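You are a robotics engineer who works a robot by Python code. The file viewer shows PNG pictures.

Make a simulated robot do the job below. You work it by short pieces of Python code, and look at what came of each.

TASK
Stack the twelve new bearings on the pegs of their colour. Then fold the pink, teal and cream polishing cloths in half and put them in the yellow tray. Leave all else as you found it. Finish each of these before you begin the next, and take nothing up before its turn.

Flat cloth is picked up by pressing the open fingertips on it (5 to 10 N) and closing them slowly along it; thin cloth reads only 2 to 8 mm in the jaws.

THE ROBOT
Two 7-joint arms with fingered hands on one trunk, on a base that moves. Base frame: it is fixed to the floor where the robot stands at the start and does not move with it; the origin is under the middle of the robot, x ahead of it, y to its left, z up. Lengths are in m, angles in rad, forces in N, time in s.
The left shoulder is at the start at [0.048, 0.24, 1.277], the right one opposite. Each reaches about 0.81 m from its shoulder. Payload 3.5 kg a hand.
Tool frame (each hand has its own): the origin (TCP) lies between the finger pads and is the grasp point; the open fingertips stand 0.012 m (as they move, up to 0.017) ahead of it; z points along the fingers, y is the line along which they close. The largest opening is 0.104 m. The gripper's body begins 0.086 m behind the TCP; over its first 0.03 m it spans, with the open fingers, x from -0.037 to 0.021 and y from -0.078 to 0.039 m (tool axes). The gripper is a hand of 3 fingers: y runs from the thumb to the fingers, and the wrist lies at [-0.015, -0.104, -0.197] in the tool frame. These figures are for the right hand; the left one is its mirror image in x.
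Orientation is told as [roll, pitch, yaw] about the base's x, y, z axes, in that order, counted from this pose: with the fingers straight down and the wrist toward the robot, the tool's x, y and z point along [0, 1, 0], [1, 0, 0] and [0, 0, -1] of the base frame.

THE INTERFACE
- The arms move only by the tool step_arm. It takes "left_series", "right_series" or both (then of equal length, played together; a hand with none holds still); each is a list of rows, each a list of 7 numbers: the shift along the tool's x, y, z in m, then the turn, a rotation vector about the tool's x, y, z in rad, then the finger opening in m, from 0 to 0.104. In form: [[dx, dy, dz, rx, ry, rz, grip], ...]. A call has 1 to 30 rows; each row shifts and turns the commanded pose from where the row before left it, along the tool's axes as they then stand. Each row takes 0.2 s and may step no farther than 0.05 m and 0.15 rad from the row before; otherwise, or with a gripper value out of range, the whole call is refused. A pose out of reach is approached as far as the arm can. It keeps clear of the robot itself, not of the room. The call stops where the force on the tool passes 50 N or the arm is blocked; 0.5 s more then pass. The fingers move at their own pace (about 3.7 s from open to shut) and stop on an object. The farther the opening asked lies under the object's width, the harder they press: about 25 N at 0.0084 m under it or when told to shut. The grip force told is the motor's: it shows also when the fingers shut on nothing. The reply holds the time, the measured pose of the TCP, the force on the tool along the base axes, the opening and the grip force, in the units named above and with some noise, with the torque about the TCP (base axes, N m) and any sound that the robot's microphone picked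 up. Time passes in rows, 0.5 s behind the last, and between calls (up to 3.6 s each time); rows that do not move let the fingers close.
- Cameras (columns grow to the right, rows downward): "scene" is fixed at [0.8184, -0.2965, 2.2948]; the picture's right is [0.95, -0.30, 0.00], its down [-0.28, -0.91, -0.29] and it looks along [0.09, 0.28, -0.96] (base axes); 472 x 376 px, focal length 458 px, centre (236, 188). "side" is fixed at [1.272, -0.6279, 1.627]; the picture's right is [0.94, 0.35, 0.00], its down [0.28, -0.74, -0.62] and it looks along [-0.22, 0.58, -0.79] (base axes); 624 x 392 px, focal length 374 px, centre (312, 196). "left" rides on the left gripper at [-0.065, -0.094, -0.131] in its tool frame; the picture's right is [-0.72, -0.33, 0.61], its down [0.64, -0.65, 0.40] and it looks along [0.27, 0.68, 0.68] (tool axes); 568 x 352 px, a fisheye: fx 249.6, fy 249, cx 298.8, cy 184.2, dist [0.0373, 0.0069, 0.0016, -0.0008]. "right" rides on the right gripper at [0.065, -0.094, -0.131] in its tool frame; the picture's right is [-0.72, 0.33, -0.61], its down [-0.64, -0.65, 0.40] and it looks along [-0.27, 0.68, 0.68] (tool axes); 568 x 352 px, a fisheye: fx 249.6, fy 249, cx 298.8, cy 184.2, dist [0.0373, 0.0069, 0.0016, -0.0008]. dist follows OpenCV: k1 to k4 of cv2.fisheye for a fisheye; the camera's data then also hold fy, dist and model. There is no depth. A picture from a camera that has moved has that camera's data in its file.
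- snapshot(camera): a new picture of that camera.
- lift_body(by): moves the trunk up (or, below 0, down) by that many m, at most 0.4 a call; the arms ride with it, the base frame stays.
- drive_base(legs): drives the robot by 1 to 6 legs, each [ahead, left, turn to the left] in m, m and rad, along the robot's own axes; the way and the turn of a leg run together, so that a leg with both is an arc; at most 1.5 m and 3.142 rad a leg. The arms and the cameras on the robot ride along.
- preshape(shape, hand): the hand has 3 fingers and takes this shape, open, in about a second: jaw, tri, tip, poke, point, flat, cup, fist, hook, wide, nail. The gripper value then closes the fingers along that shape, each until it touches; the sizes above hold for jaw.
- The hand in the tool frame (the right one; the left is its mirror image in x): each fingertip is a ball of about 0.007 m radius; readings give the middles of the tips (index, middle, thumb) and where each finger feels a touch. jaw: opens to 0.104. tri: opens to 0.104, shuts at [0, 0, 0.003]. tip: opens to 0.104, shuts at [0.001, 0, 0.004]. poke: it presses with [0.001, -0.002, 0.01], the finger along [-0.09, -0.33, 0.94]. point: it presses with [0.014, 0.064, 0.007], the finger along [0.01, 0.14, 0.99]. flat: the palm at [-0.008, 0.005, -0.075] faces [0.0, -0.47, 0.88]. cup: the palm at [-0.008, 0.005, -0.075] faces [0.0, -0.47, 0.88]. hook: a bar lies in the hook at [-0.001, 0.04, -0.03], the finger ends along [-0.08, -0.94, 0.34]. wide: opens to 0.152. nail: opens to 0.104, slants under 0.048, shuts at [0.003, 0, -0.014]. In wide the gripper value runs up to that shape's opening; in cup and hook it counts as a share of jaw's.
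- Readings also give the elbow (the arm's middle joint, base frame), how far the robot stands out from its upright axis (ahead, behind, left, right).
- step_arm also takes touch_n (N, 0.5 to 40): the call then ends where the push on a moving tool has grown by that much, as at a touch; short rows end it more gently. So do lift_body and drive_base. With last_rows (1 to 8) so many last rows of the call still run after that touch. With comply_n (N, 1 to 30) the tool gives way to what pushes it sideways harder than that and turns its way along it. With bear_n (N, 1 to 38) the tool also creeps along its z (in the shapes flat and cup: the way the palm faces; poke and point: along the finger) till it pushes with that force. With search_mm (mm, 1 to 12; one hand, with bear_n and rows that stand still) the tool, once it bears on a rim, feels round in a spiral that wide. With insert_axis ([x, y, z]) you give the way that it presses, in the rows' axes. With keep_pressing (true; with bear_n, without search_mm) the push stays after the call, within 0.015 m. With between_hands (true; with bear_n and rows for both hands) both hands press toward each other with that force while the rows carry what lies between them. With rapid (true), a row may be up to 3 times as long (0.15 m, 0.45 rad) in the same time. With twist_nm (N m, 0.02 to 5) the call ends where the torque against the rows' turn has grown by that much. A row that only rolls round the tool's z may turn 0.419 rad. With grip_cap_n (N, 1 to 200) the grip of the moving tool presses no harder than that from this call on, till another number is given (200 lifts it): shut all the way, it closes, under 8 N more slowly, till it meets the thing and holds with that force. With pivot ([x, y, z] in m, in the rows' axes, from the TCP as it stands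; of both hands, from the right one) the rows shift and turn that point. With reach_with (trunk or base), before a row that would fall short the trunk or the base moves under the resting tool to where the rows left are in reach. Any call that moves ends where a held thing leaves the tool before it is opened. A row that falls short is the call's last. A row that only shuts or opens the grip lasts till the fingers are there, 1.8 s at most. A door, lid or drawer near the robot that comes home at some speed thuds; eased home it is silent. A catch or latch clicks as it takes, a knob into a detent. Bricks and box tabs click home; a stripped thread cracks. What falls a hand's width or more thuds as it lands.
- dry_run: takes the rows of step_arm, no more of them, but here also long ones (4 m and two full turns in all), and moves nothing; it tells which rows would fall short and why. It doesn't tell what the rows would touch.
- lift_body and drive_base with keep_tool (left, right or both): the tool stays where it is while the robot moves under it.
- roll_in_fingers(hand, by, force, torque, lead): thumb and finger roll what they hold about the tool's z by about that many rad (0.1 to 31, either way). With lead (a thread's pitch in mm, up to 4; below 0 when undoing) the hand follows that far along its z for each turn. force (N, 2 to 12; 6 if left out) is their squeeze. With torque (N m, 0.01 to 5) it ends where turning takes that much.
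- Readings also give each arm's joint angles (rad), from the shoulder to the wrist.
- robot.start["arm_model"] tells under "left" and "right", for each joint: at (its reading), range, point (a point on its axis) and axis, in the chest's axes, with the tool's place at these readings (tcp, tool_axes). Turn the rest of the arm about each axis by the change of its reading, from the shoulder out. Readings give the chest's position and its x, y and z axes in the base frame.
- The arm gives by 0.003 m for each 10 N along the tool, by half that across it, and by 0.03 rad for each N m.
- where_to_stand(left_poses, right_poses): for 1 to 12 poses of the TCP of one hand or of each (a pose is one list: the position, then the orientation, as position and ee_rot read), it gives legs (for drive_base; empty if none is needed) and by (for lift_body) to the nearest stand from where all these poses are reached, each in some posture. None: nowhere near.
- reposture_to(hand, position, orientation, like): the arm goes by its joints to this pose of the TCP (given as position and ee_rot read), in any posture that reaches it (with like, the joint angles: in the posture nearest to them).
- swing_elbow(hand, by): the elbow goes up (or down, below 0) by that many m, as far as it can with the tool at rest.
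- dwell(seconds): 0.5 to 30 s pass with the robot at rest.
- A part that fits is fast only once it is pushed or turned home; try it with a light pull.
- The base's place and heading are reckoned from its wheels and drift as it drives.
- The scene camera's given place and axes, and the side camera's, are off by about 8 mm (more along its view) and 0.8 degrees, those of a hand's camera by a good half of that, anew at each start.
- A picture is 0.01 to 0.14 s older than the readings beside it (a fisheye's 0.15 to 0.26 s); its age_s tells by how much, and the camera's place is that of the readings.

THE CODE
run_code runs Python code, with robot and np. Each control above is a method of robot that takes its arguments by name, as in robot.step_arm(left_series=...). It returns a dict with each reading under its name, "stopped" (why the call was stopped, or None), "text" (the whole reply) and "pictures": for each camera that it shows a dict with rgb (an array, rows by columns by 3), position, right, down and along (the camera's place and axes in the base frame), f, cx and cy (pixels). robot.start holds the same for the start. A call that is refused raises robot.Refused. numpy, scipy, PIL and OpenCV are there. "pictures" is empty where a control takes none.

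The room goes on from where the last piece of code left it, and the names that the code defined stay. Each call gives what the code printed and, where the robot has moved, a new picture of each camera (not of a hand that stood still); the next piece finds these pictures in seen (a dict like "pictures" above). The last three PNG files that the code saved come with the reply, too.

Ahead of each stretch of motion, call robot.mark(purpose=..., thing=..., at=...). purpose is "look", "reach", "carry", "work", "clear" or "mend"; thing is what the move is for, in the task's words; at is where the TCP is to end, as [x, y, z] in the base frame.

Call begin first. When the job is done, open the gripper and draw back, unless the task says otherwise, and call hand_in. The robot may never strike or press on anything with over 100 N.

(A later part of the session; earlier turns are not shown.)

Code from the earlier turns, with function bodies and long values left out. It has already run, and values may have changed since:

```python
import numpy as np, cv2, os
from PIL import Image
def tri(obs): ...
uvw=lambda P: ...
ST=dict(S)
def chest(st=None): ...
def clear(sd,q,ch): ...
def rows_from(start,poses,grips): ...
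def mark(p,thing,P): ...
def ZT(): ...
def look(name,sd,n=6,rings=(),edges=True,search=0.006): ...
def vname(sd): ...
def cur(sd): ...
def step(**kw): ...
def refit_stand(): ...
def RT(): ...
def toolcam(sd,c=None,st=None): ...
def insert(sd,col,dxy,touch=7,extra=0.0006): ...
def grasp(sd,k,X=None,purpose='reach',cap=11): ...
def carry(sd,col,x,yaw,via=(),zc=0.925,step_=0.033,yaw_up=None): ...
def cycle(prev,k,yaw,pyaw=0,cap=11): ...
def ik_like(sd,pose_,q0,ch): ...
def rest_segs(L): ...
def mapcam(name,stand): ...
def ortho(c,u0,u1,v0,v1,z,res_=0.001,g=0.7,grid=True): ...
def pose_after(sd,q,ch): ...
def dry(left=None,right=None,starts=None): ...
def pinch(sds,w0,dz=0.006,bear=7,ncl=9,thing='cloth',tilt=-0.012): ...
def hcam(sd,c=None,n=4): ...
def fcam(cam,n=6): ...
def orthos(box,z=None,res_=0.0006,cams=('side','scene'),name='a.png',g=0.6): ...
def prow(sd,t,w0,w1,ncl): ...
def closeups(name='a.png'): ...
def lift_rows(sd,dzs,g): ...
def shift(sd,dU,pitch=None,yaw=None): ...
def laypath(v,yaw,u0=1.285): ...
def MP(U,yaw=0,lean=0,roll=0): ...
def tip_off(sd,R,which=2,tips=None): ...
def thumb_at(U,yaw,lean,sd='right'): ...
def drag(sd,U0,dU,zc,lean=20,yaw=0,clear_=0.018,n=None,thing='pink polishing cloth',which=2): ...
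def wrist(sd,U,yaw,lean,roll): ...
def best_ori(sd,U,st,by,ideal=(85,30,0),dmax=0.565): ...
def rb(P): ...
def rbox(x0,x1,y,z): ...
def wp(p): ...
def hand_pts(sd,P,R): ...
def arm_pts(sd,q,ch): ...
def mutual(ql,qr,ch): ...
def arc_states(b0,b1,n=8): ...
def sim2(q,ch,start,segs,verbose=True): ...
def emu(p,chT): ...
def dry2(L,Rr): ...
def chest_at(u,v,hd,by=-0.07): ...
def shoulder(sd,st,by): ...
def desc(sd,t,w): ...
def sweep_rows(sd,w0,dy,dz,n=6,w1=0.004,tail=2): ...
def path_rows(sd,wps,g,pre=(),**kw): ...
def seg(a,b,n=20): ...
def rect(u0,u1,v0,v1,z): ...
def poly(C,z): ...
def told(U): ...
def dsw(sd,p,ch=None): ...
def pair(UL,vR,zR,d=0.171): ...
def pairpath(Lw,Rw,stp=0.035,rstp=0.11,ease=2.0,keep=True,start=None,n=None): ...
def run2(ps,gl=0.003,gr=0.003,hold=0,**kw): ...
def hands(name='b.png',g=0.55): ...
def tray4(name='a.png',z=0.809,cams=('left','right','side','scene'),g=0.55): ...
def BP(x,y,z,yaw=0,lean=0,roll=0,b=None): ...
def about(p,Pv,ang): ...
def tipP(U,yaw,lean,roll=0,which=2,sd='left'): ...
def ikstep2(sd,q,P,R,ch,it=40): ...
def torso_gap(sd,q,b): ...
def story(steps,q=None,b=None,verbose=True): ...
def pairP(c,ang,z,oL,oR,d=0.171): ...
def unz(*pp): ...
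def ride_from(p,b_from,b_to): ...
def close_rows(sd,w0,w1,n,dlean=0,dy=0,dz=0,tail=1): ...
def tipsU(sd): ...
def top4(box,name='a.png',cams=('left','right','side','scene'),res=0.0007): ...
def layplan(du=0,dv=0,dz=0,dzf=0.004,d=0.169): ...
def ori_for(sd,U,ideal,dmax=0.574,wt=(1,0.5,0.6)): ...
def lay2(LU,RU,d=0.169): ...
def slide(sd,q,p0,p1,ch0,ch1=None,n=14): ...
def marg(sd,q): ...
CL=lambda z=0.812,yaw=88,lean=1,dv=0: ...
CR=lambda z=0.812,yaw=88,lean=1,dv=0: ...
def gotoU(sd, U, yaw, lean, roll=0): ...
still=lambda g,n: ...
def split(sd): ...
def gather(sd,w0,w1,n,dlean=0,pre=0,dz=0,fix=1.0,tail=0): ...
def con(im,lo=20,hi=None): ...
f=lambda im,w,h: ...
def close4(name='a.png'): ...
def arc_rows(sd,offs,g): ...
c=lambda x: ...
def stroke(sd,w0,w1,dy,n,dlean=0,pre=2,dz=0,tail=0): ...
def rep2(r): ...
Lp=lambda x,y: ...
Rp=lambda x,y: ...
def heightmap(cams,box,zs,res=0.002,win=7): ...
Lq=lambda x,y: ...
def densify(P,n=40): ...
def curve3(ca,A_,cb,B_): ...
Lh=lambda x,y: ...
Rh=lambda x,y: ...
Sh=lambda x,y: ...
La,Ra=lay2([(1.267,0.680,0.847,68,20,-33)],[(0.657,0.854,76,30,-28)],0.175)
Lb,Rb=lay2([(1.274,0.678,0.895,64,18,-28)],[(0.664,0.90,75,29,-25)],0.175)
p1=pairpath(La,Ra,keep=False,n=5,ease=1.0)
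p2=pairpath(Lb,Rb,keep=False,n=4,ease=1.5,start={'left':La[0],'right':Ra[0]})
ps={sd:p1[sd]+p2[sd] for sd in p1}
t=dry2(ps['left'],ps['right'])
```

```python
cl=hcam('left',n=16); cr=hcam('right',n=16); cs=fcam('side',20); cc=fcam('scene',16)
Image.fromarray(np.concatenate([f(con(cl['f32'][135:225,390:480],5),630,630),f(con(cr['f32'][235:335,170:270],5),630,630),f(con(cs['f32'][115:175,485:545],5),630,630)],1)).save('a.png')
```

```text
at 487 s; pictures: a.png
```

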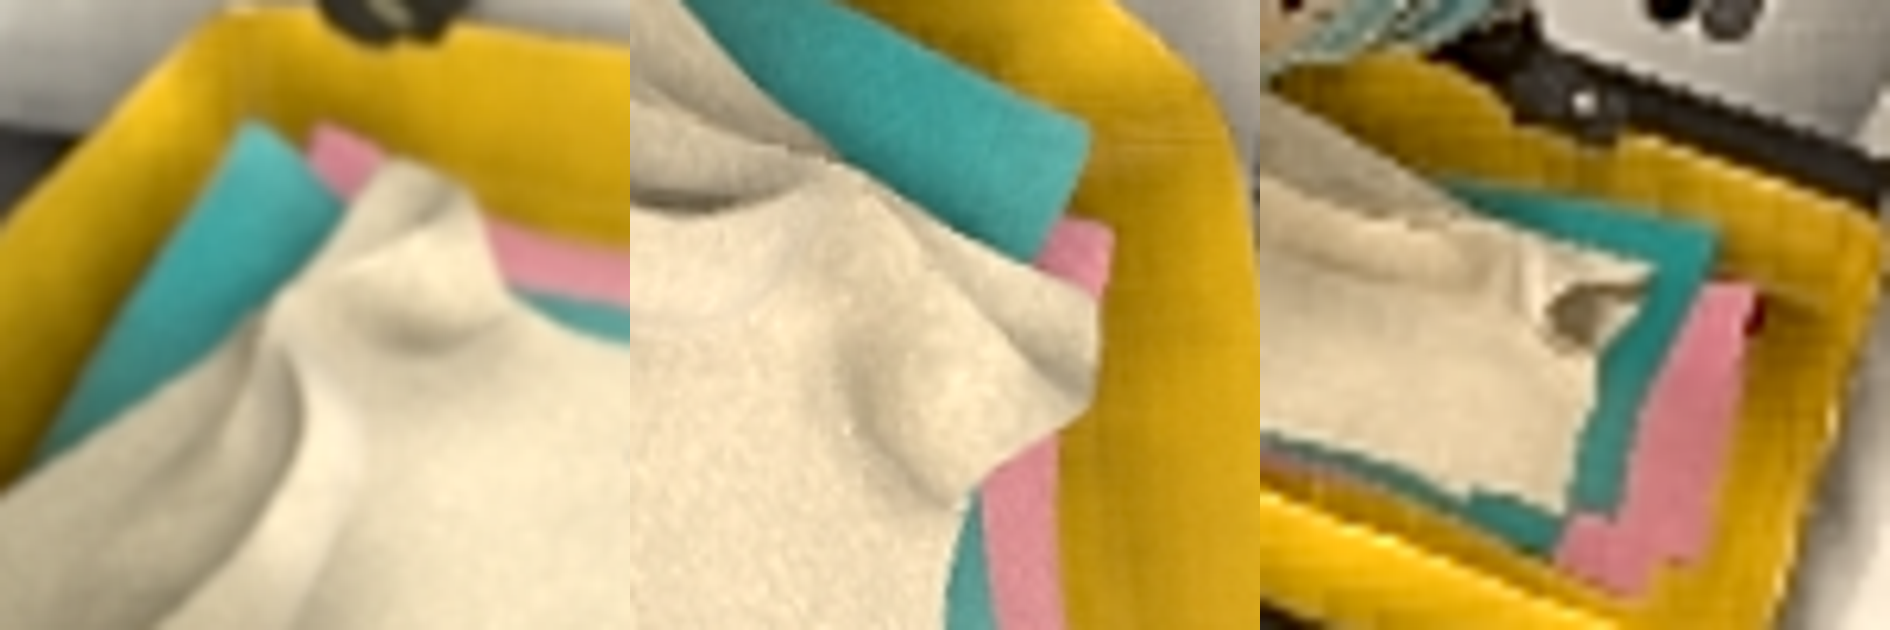

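```python
La_=lambda x,y:(390+x/7-0.43,135+y/7-0.43); Ra_=lambda x,y:(170+(x-630)/6.3-0.42,235+y/6.3-0.42); Sa_=lambda x,y:(485+(x-1260)/10.5-0.45,115+y/10.5-0.45)
for k,obs in {'loop far tip':[(cl,La_(395,157)),(cr,Ra_(1097,295)),(cs,Sa_(1655,268))],'loop top':[(cl,La_(468,195)),(cr,Ra_(1090,405)),(cs,Sa_(1580,285))],'loop near':[(cl,La_(505,300)),(cr,Ra_(965,497)),(cs,Sa_(1548,320))],
 'pinch knot':[(cl,La_(275,300)),(cr,Ra_(840,163))],'teal corner':[(cl,La_(255,120)),(cr,Ra_(1088,122)),(cs,Sa_(1720,230))],'pink corner':[(cl,La_(320,122)),(cr,Ra_(1113,228)),(cs,Sa_(1755,285))]}.items():
    P,e=tri(obs); print(k,uvw(P).round(3),np.round(e,4))
print(tipsU('right'),ST['right_fingertips'])
```

```text
loop far tip [1.479 0.656 0.841] [0.0019 0.0019 0.0001]
loop top [1.462 0.636 0.846] [0.0026 0.0003 0.0023]
loop near [1.458 0.629 0.832] [0.0009 0.002  0.0012]
pinch knot [1.432 0.659 0.839] [0.0031 0.0031]
teal corner [1.492 0.689 0.836] [0.0023 0.0023 0.0001]
pink corner [1.507 0.681 0.83 ] [0.0023 0.0016 0.0007]
[[1.45, 0.685, 0.905], [1.464, 0.678, 0.911], [1.445, 0.648, 0.887]] [[0.006, 0.02, 0.0038], [-0.0113, 0.0203, 0.004], [0.0004, -0.0213, 0.0037]]
at 487 s; pictures: none, as the robot has not moved
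```

```python
for Lf in [MP([1.20,0.52,1.0],45,10,-12),MP([1.20,0.47,1.0],40,10,-10),MP([1.19,0.50,0.98],48,8,-10)]:
    q,w=story([('go',([MP([1.255,0.63,0.94],58,15,-22),Lf],[MP([1.43,0.61,0.94],80,22,-15),MP([1.40,0.50,0.97],86,10,-3)]))])
```

```text
go cab/fan/wall/mutual/torso [0.059 0.029 0.091 0.059 0.102] err 0.0002 
   L [1.19 0.52 1.  ] elb [0.82 0.61 1.18] [ 1.6  -0.01 -1.59  1.55  0.66 -1.29  1.61] 
   R [1.39 0.5  0.97] elb [1.21 0.18 1.02] [ 0.87  0.42 -0.03  1.38  0.82 -1.41 -0.58]
go cab/fan/wall/mutual/torso [0.06  0.04  0.092 0.06  0.102] err 0.0002 
   L [1.19 0.47 1.  ] elb [0.83 0.59 1.18] [ 1.61 -0.09 -1.6   1.58  0.67 -1.33  1.61] 
   R [1.39 0.5  0.97] elb [1.21 0.18 1.02] [ 0.87  0.42 -0.03  1.38  0.82 -1.41 -0.58]
go cab/fan/wall/mutual/torso [0.06  0.04  0.092 0.06  0.102] err 0.0001 
   L [1.18 0.5  0.98] elb [0.83 0.6  1.17] [ 1.57 -0.06 -1.6   1.55  0.65 -1.39  1.68] 
   R [1.39 0.5  0.97] elb [1.21 0.18 1.02] [ 0.87  0.42 -0.03  1.38  0.82 -1.41 -0.58]
at 487 s; pictures: none, as the robot has not moved
```

```python
Lw=[MP([1.262,0.62,0.945],57,15,-21),MP([1.235,0.47,1.0],42,10,-10)]; Rw=[MP([1.435,0.62,0.935],80,22,-15),MP([1.395,0.53,0.945],88,10,-3)]
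q,w=story([('go',(Lw,Rw))])
ps=pairpath(Lw,Rw,stp=0.025,ease=2.5,keep=False); t=dry2(ps['left'],ps['right']); print(len(ps['left']),t[:3])
if t[0]=='every row is in reach' and w>0.045:
    mark('clear','cream polishing cloth',Lw[-1][0])
    r=step(**{sd+'_series':rows_from(cur(sd),ps[sd],[0.08]*len(ps[sd])) for sd in ps}); rep2(r); print(clear('left',np.array(ST['left_joint angles']),chest()))
    for sd in('left','right'): look(vname(sd),sd)
    refit_stand()
    hands('b.png'); tray4()
```

```text
go cab/fan/wall/mutual/torso [0.06  0.058 0.091 0.058 0.102] err 0.0002 
   L [1.23 0.47 1.  ] elb [0.85 0.56 1.18] [ 1.6  -0.2  -1.59  1.36  0.68 -1.29  1.56] 
   R [1.39 0.53 0.94] elb [1.21 0.2  1.03] [ 0.91  0.37 -0.08  1.24  0.81 -1.32 -0.64]
13 ['every row is in reach']
t 489.7 None
  left [1.2264 0.4713 1.0008] F [0.2, 0.3, -0.4] w 0.0794 gf 0.1 elb [0.85 0.56 1.18] tips [[1.275, 0.496, 1.007], [1.265, 0.509, 1.003], [1.201, 0.439, 0.99]]
  right [1.386  0.5318 0.9446] F [0.7, -0.8, 0.7] w 0.0809 gf 0.2 elb [1.21 0.19 1.03] tips [[1.391, 0.577, 0.949], [1.408, 0.577, 0.949], [1.393, 0.484, 0.933]]
{'cab': 0.132, 'fan': 0.083, 'wall': 0.272, 'tab': 0.216}
 edges 38
 edges 2
 stand [ 0.0087 -0.0017 -0.0017]
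at 490 s; pictures: scene, right, left, side, b.png, a.png
```

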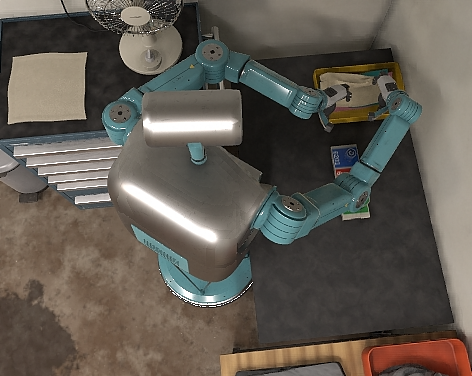

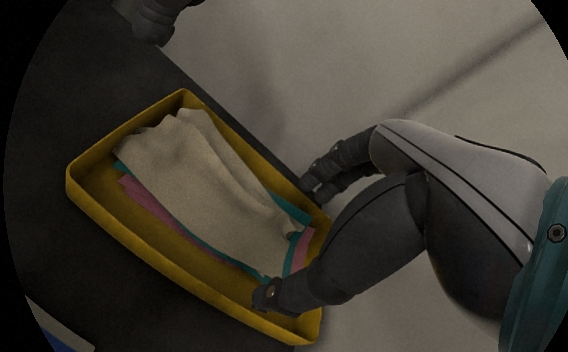

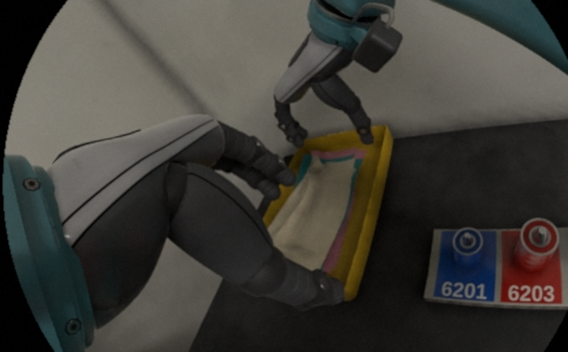

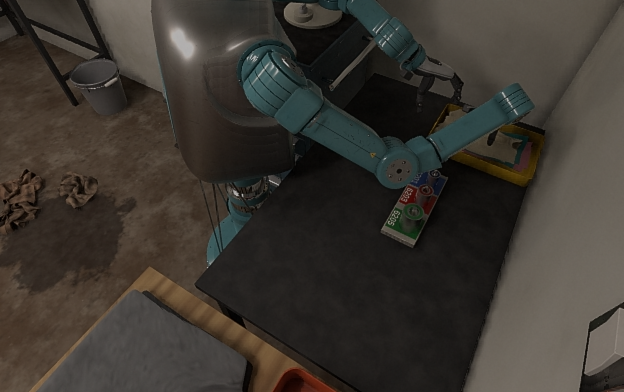

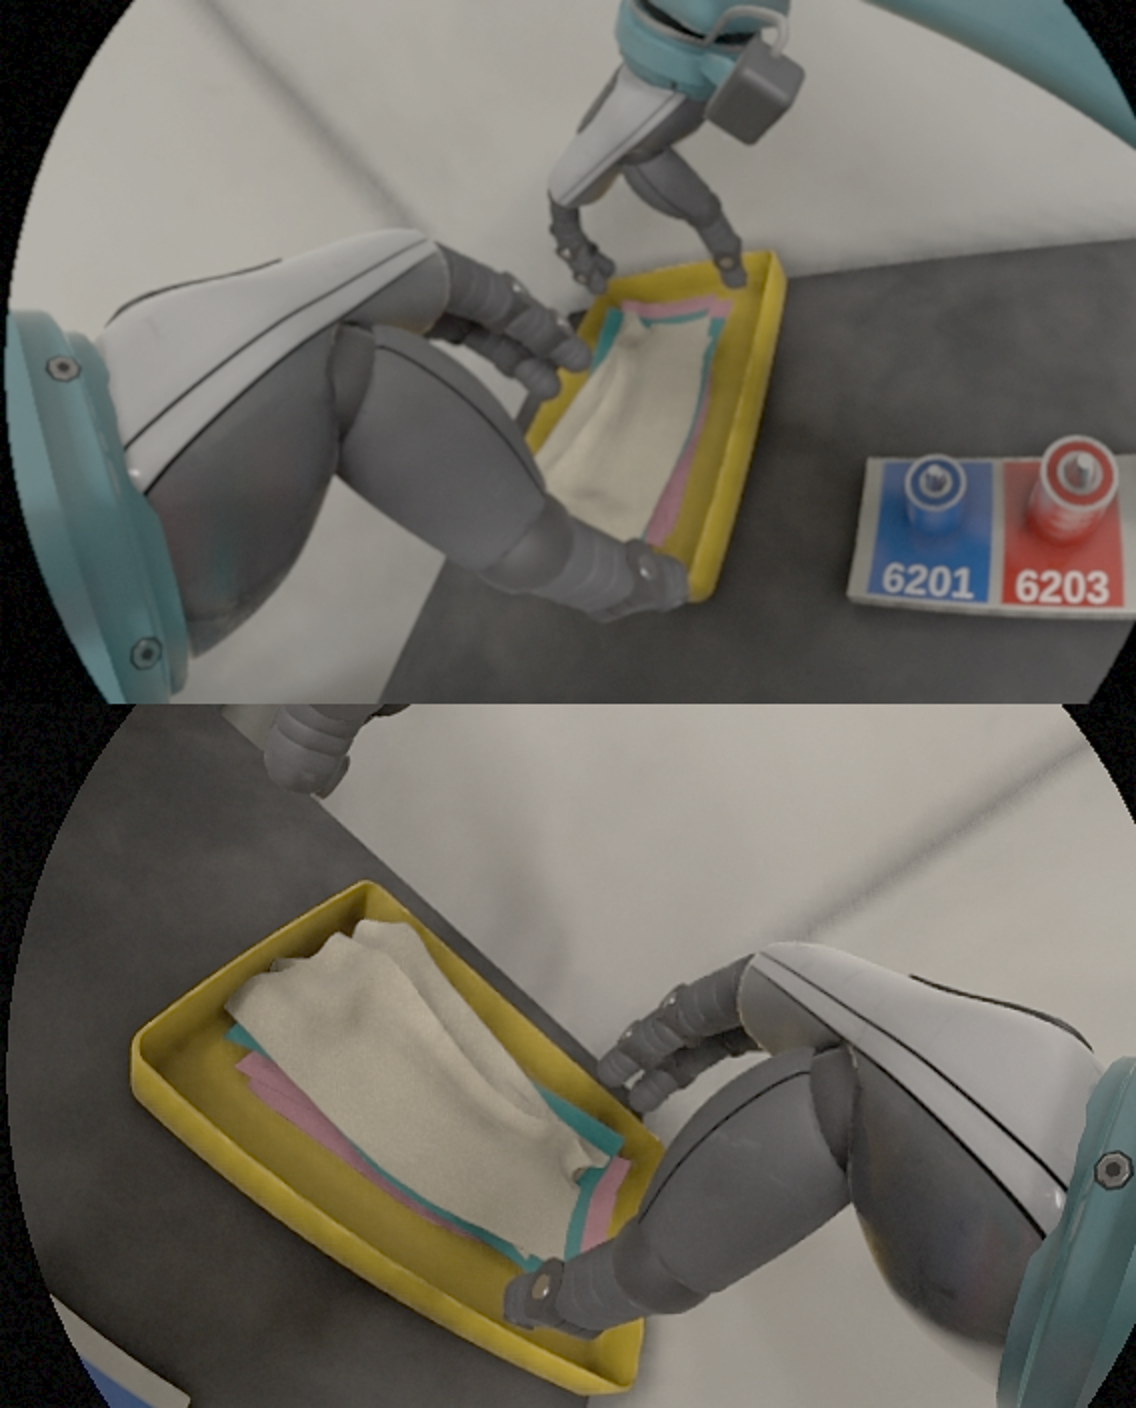

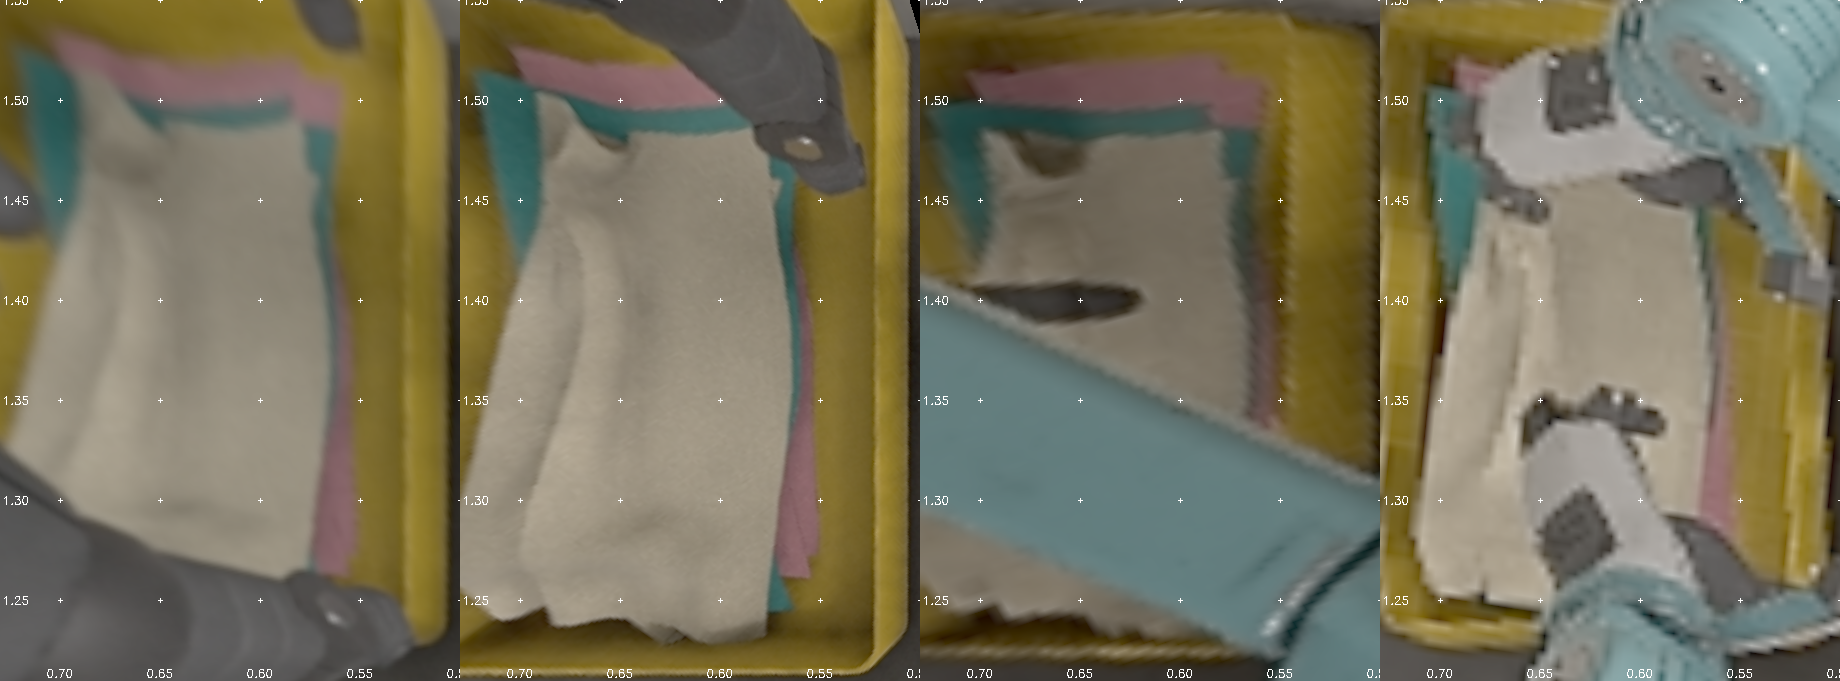

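```python
from PIL import Image
import inspect
pics={}
for c in ['scene','side','left','right']:
    r=robot.snapshot(camera=c)
    p=r['pictures'][c]
    pics[c]=p
    print(c,p['rgb'].shape)
def up(a,k):
    im=Image.fromarray(np.asarray(a).astype(np.uint8))
    return im.resize((int(im.width*k),int(im.height*k)),Image.LANCZOS)
up(pics['side']['rgb'],2.4).save('/tmp/fin_side.png')
up(pics['right']['rgb'],2.4).save('/tmp/fin_right.png')
up(pics['left']['rgb'],2.4).save('/tmp/fin_left.png')
```

```text
scene (376, 472, 3)
side (392, 624, 3)
left (352, 568, 3)
right (352, 568, 3)
at 490 s; pictures: fin_side.png, fin_right.png, fin_left.png
```

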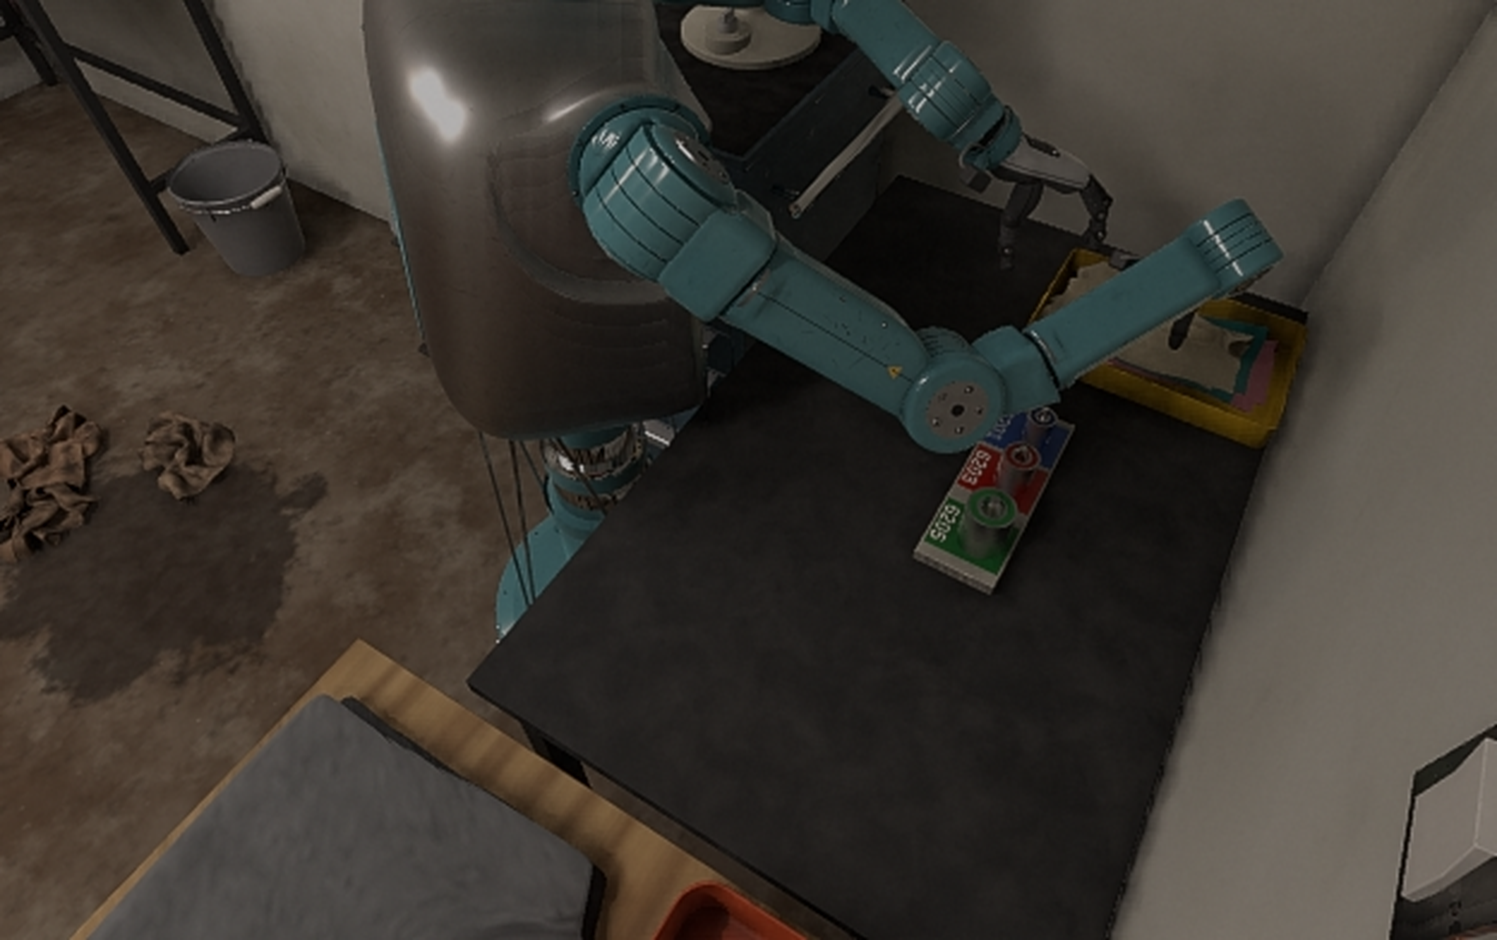

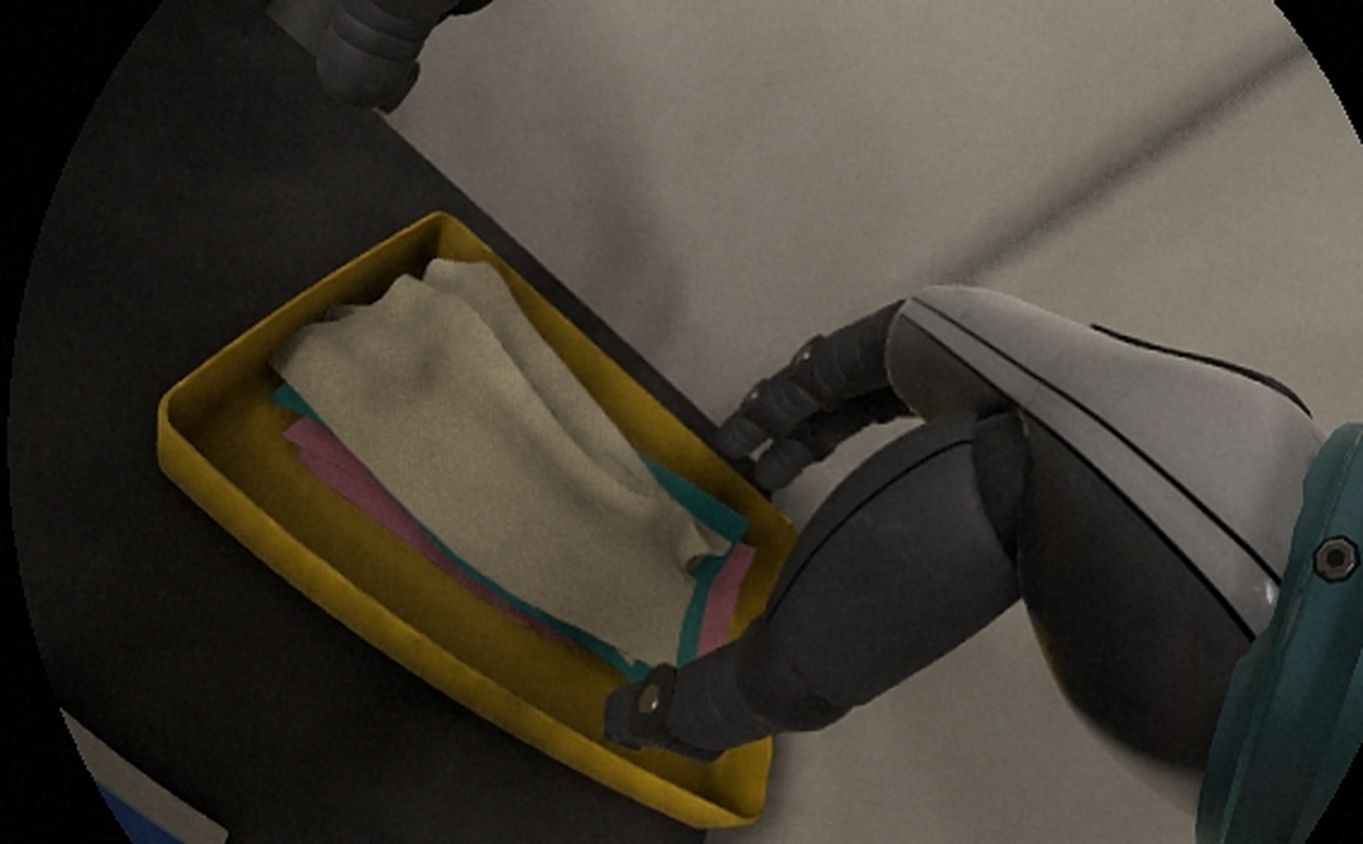

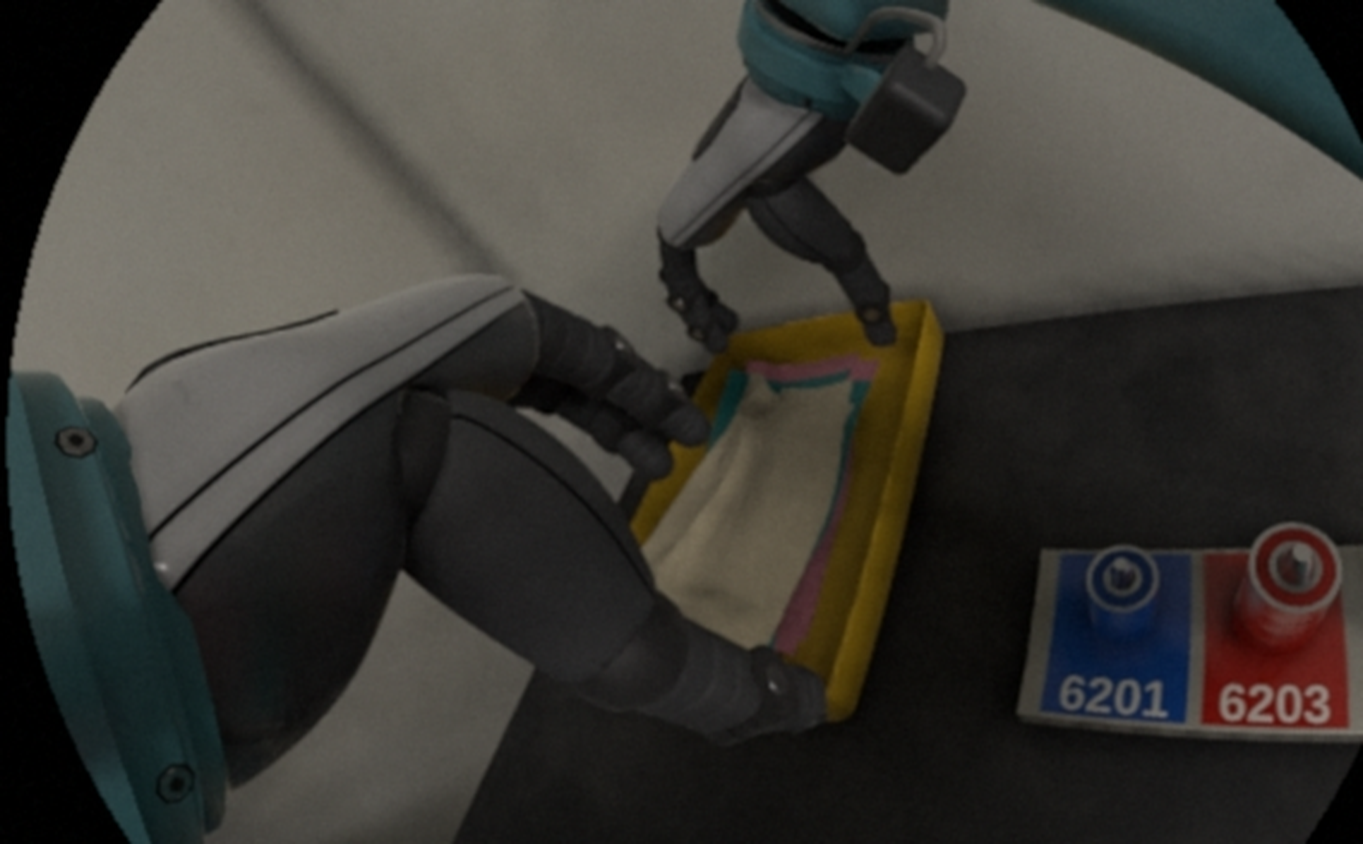

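```python
cR=hcam('right',n=10)
print(type(cR), cR.keys() if hasattr(cR,'keys') else None)
a=np.asarray(cR['rgb']).astype(float)
def crop(a,x0,y0,x1,y1,k,g=0.6):
    b=np.clip(a[y0:y1,x0:x1]/255,0,1)**g*255
    im=Image.fromarray(b.astype(np.uint8))
    return im.resize((int(im.width*k),int(im.height*k)),Image.BICUBIC)
crop(a,95,85,235,205,9).save('/tmp/z1.png')
crop(a,230,180,330,300,9).save('/tmp/z2.png')
o=ortho(cR,1.20,1.56,0.49,0.74,0.822,res_=0.0003,g=0.6)
o.save('/tmp/z3.png') if hasattr(o,'save') else Image.fromarray(o).save('/tmp/z3.png')
```

```text
<class 'dict'> dict_keys(['position', 'right', 'down', 'along', 'f', 'cx', 'cy', 'fy', 'dist', 'model', 'age_s', 'rgb', 'f32'])
at 490 s; pictures: z1.png, z2.png, z3.png
```

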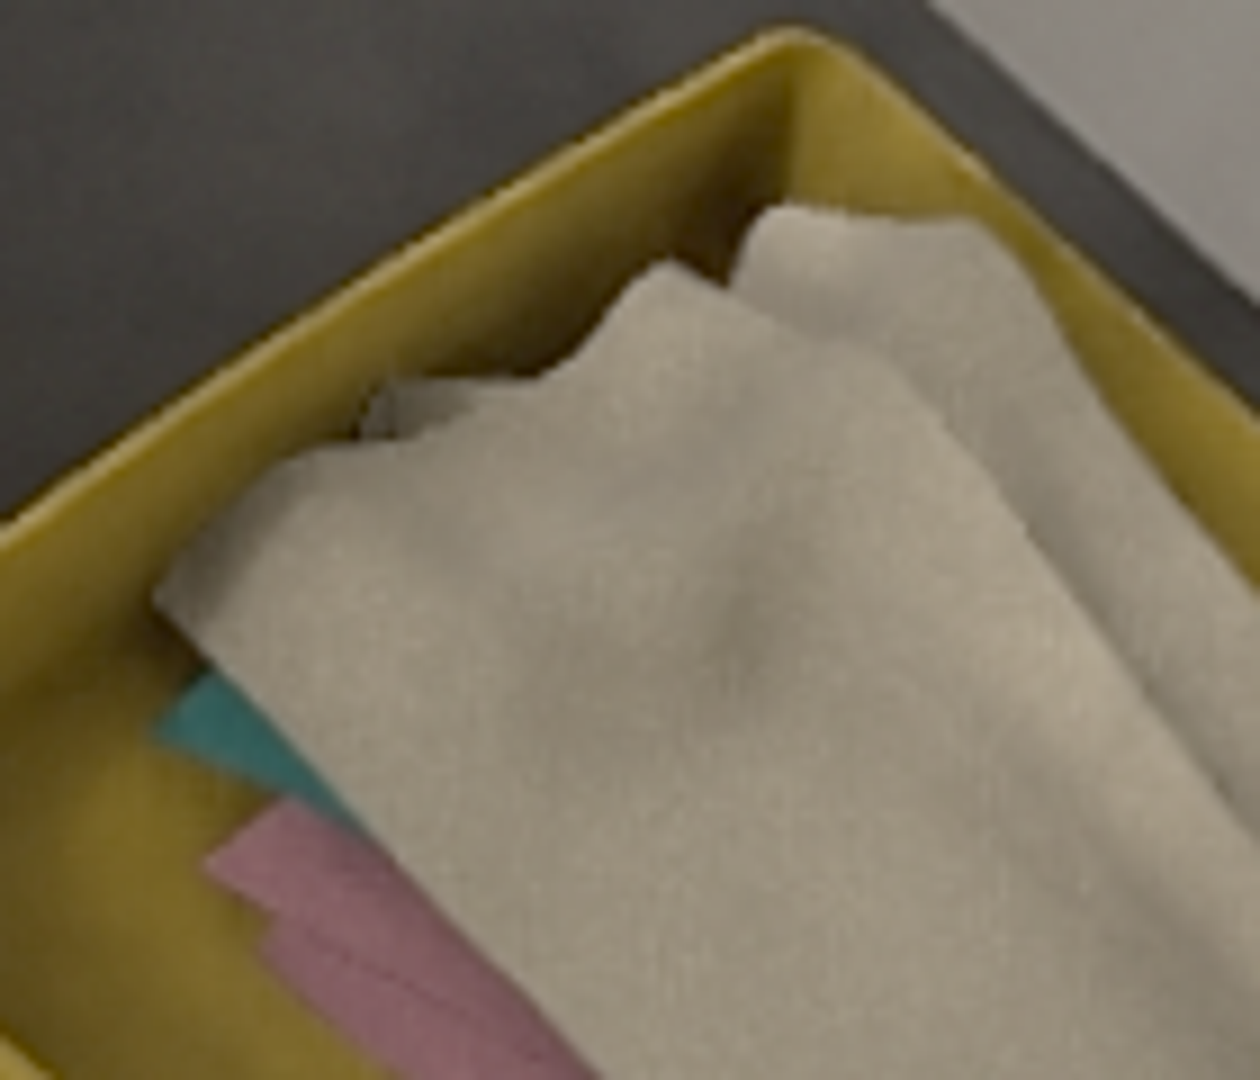

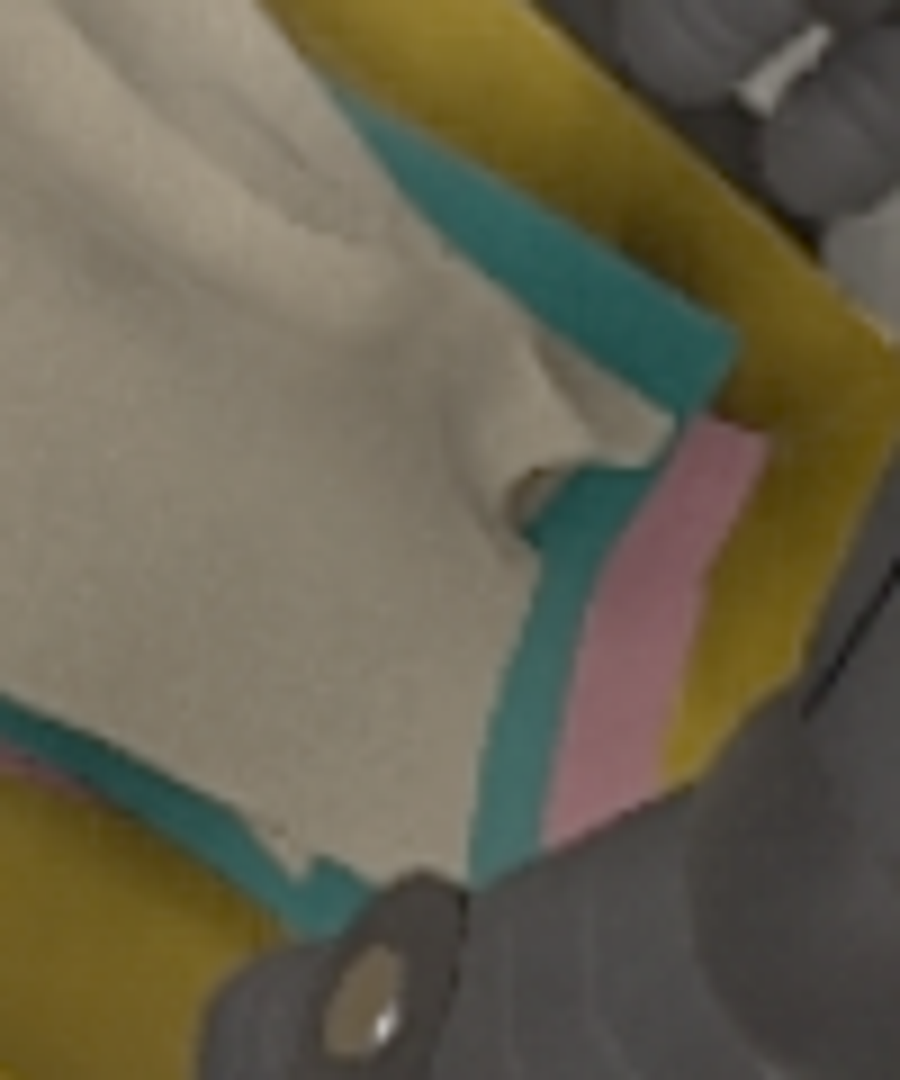

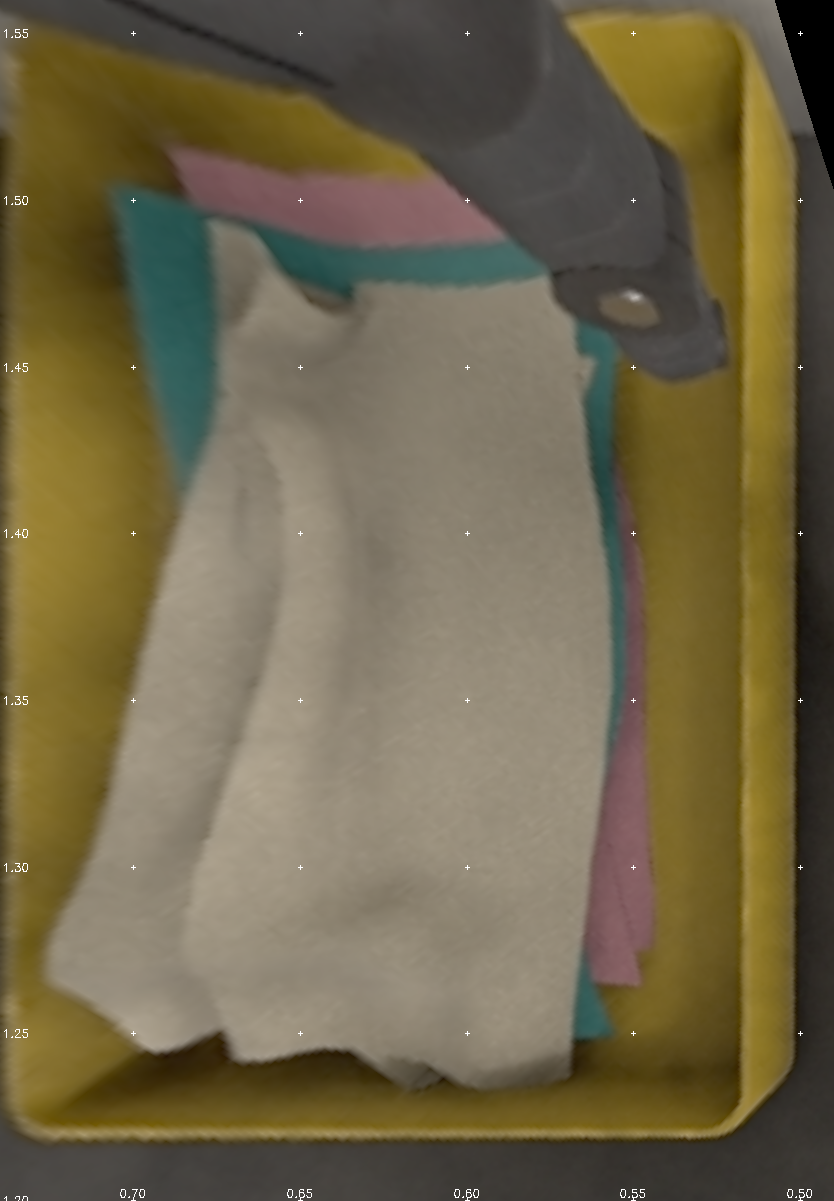

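```python
cS=fcam('scene',n=10); cD=fcam('side',n=10); cL=hcam('left',n=10)
ims=[]
for c in (cL,cD,cS):
    o=ortho(c,1.20,1.56,0.49,0.74,0.822,res_=0.0005,g=0.6)
    ims.append(o if hasattr(o,'save') else Image.fromarray(o))
W=sum(i.width for i in ims); H=max(i.height for i in ims)
m=Image.new('RGB',(W,H)); x=0
for i in ims: m.paste(i,(x,0)); x+=i.width
m.save('/tmp/z1.png')
up(np.clip(np.asarray(cS['rgb'])/255,0,1)**0.6*255,3).save('/tmp/z2.png')
up(np.clip(np.asarray(robot.start['pictures']['scene']['rgb'])/255,0,1)**0.6*255,3).save('/tmp/z3.png')
```

```text
at 490 s; pictures: z1.png, z2.png, z3.png
```

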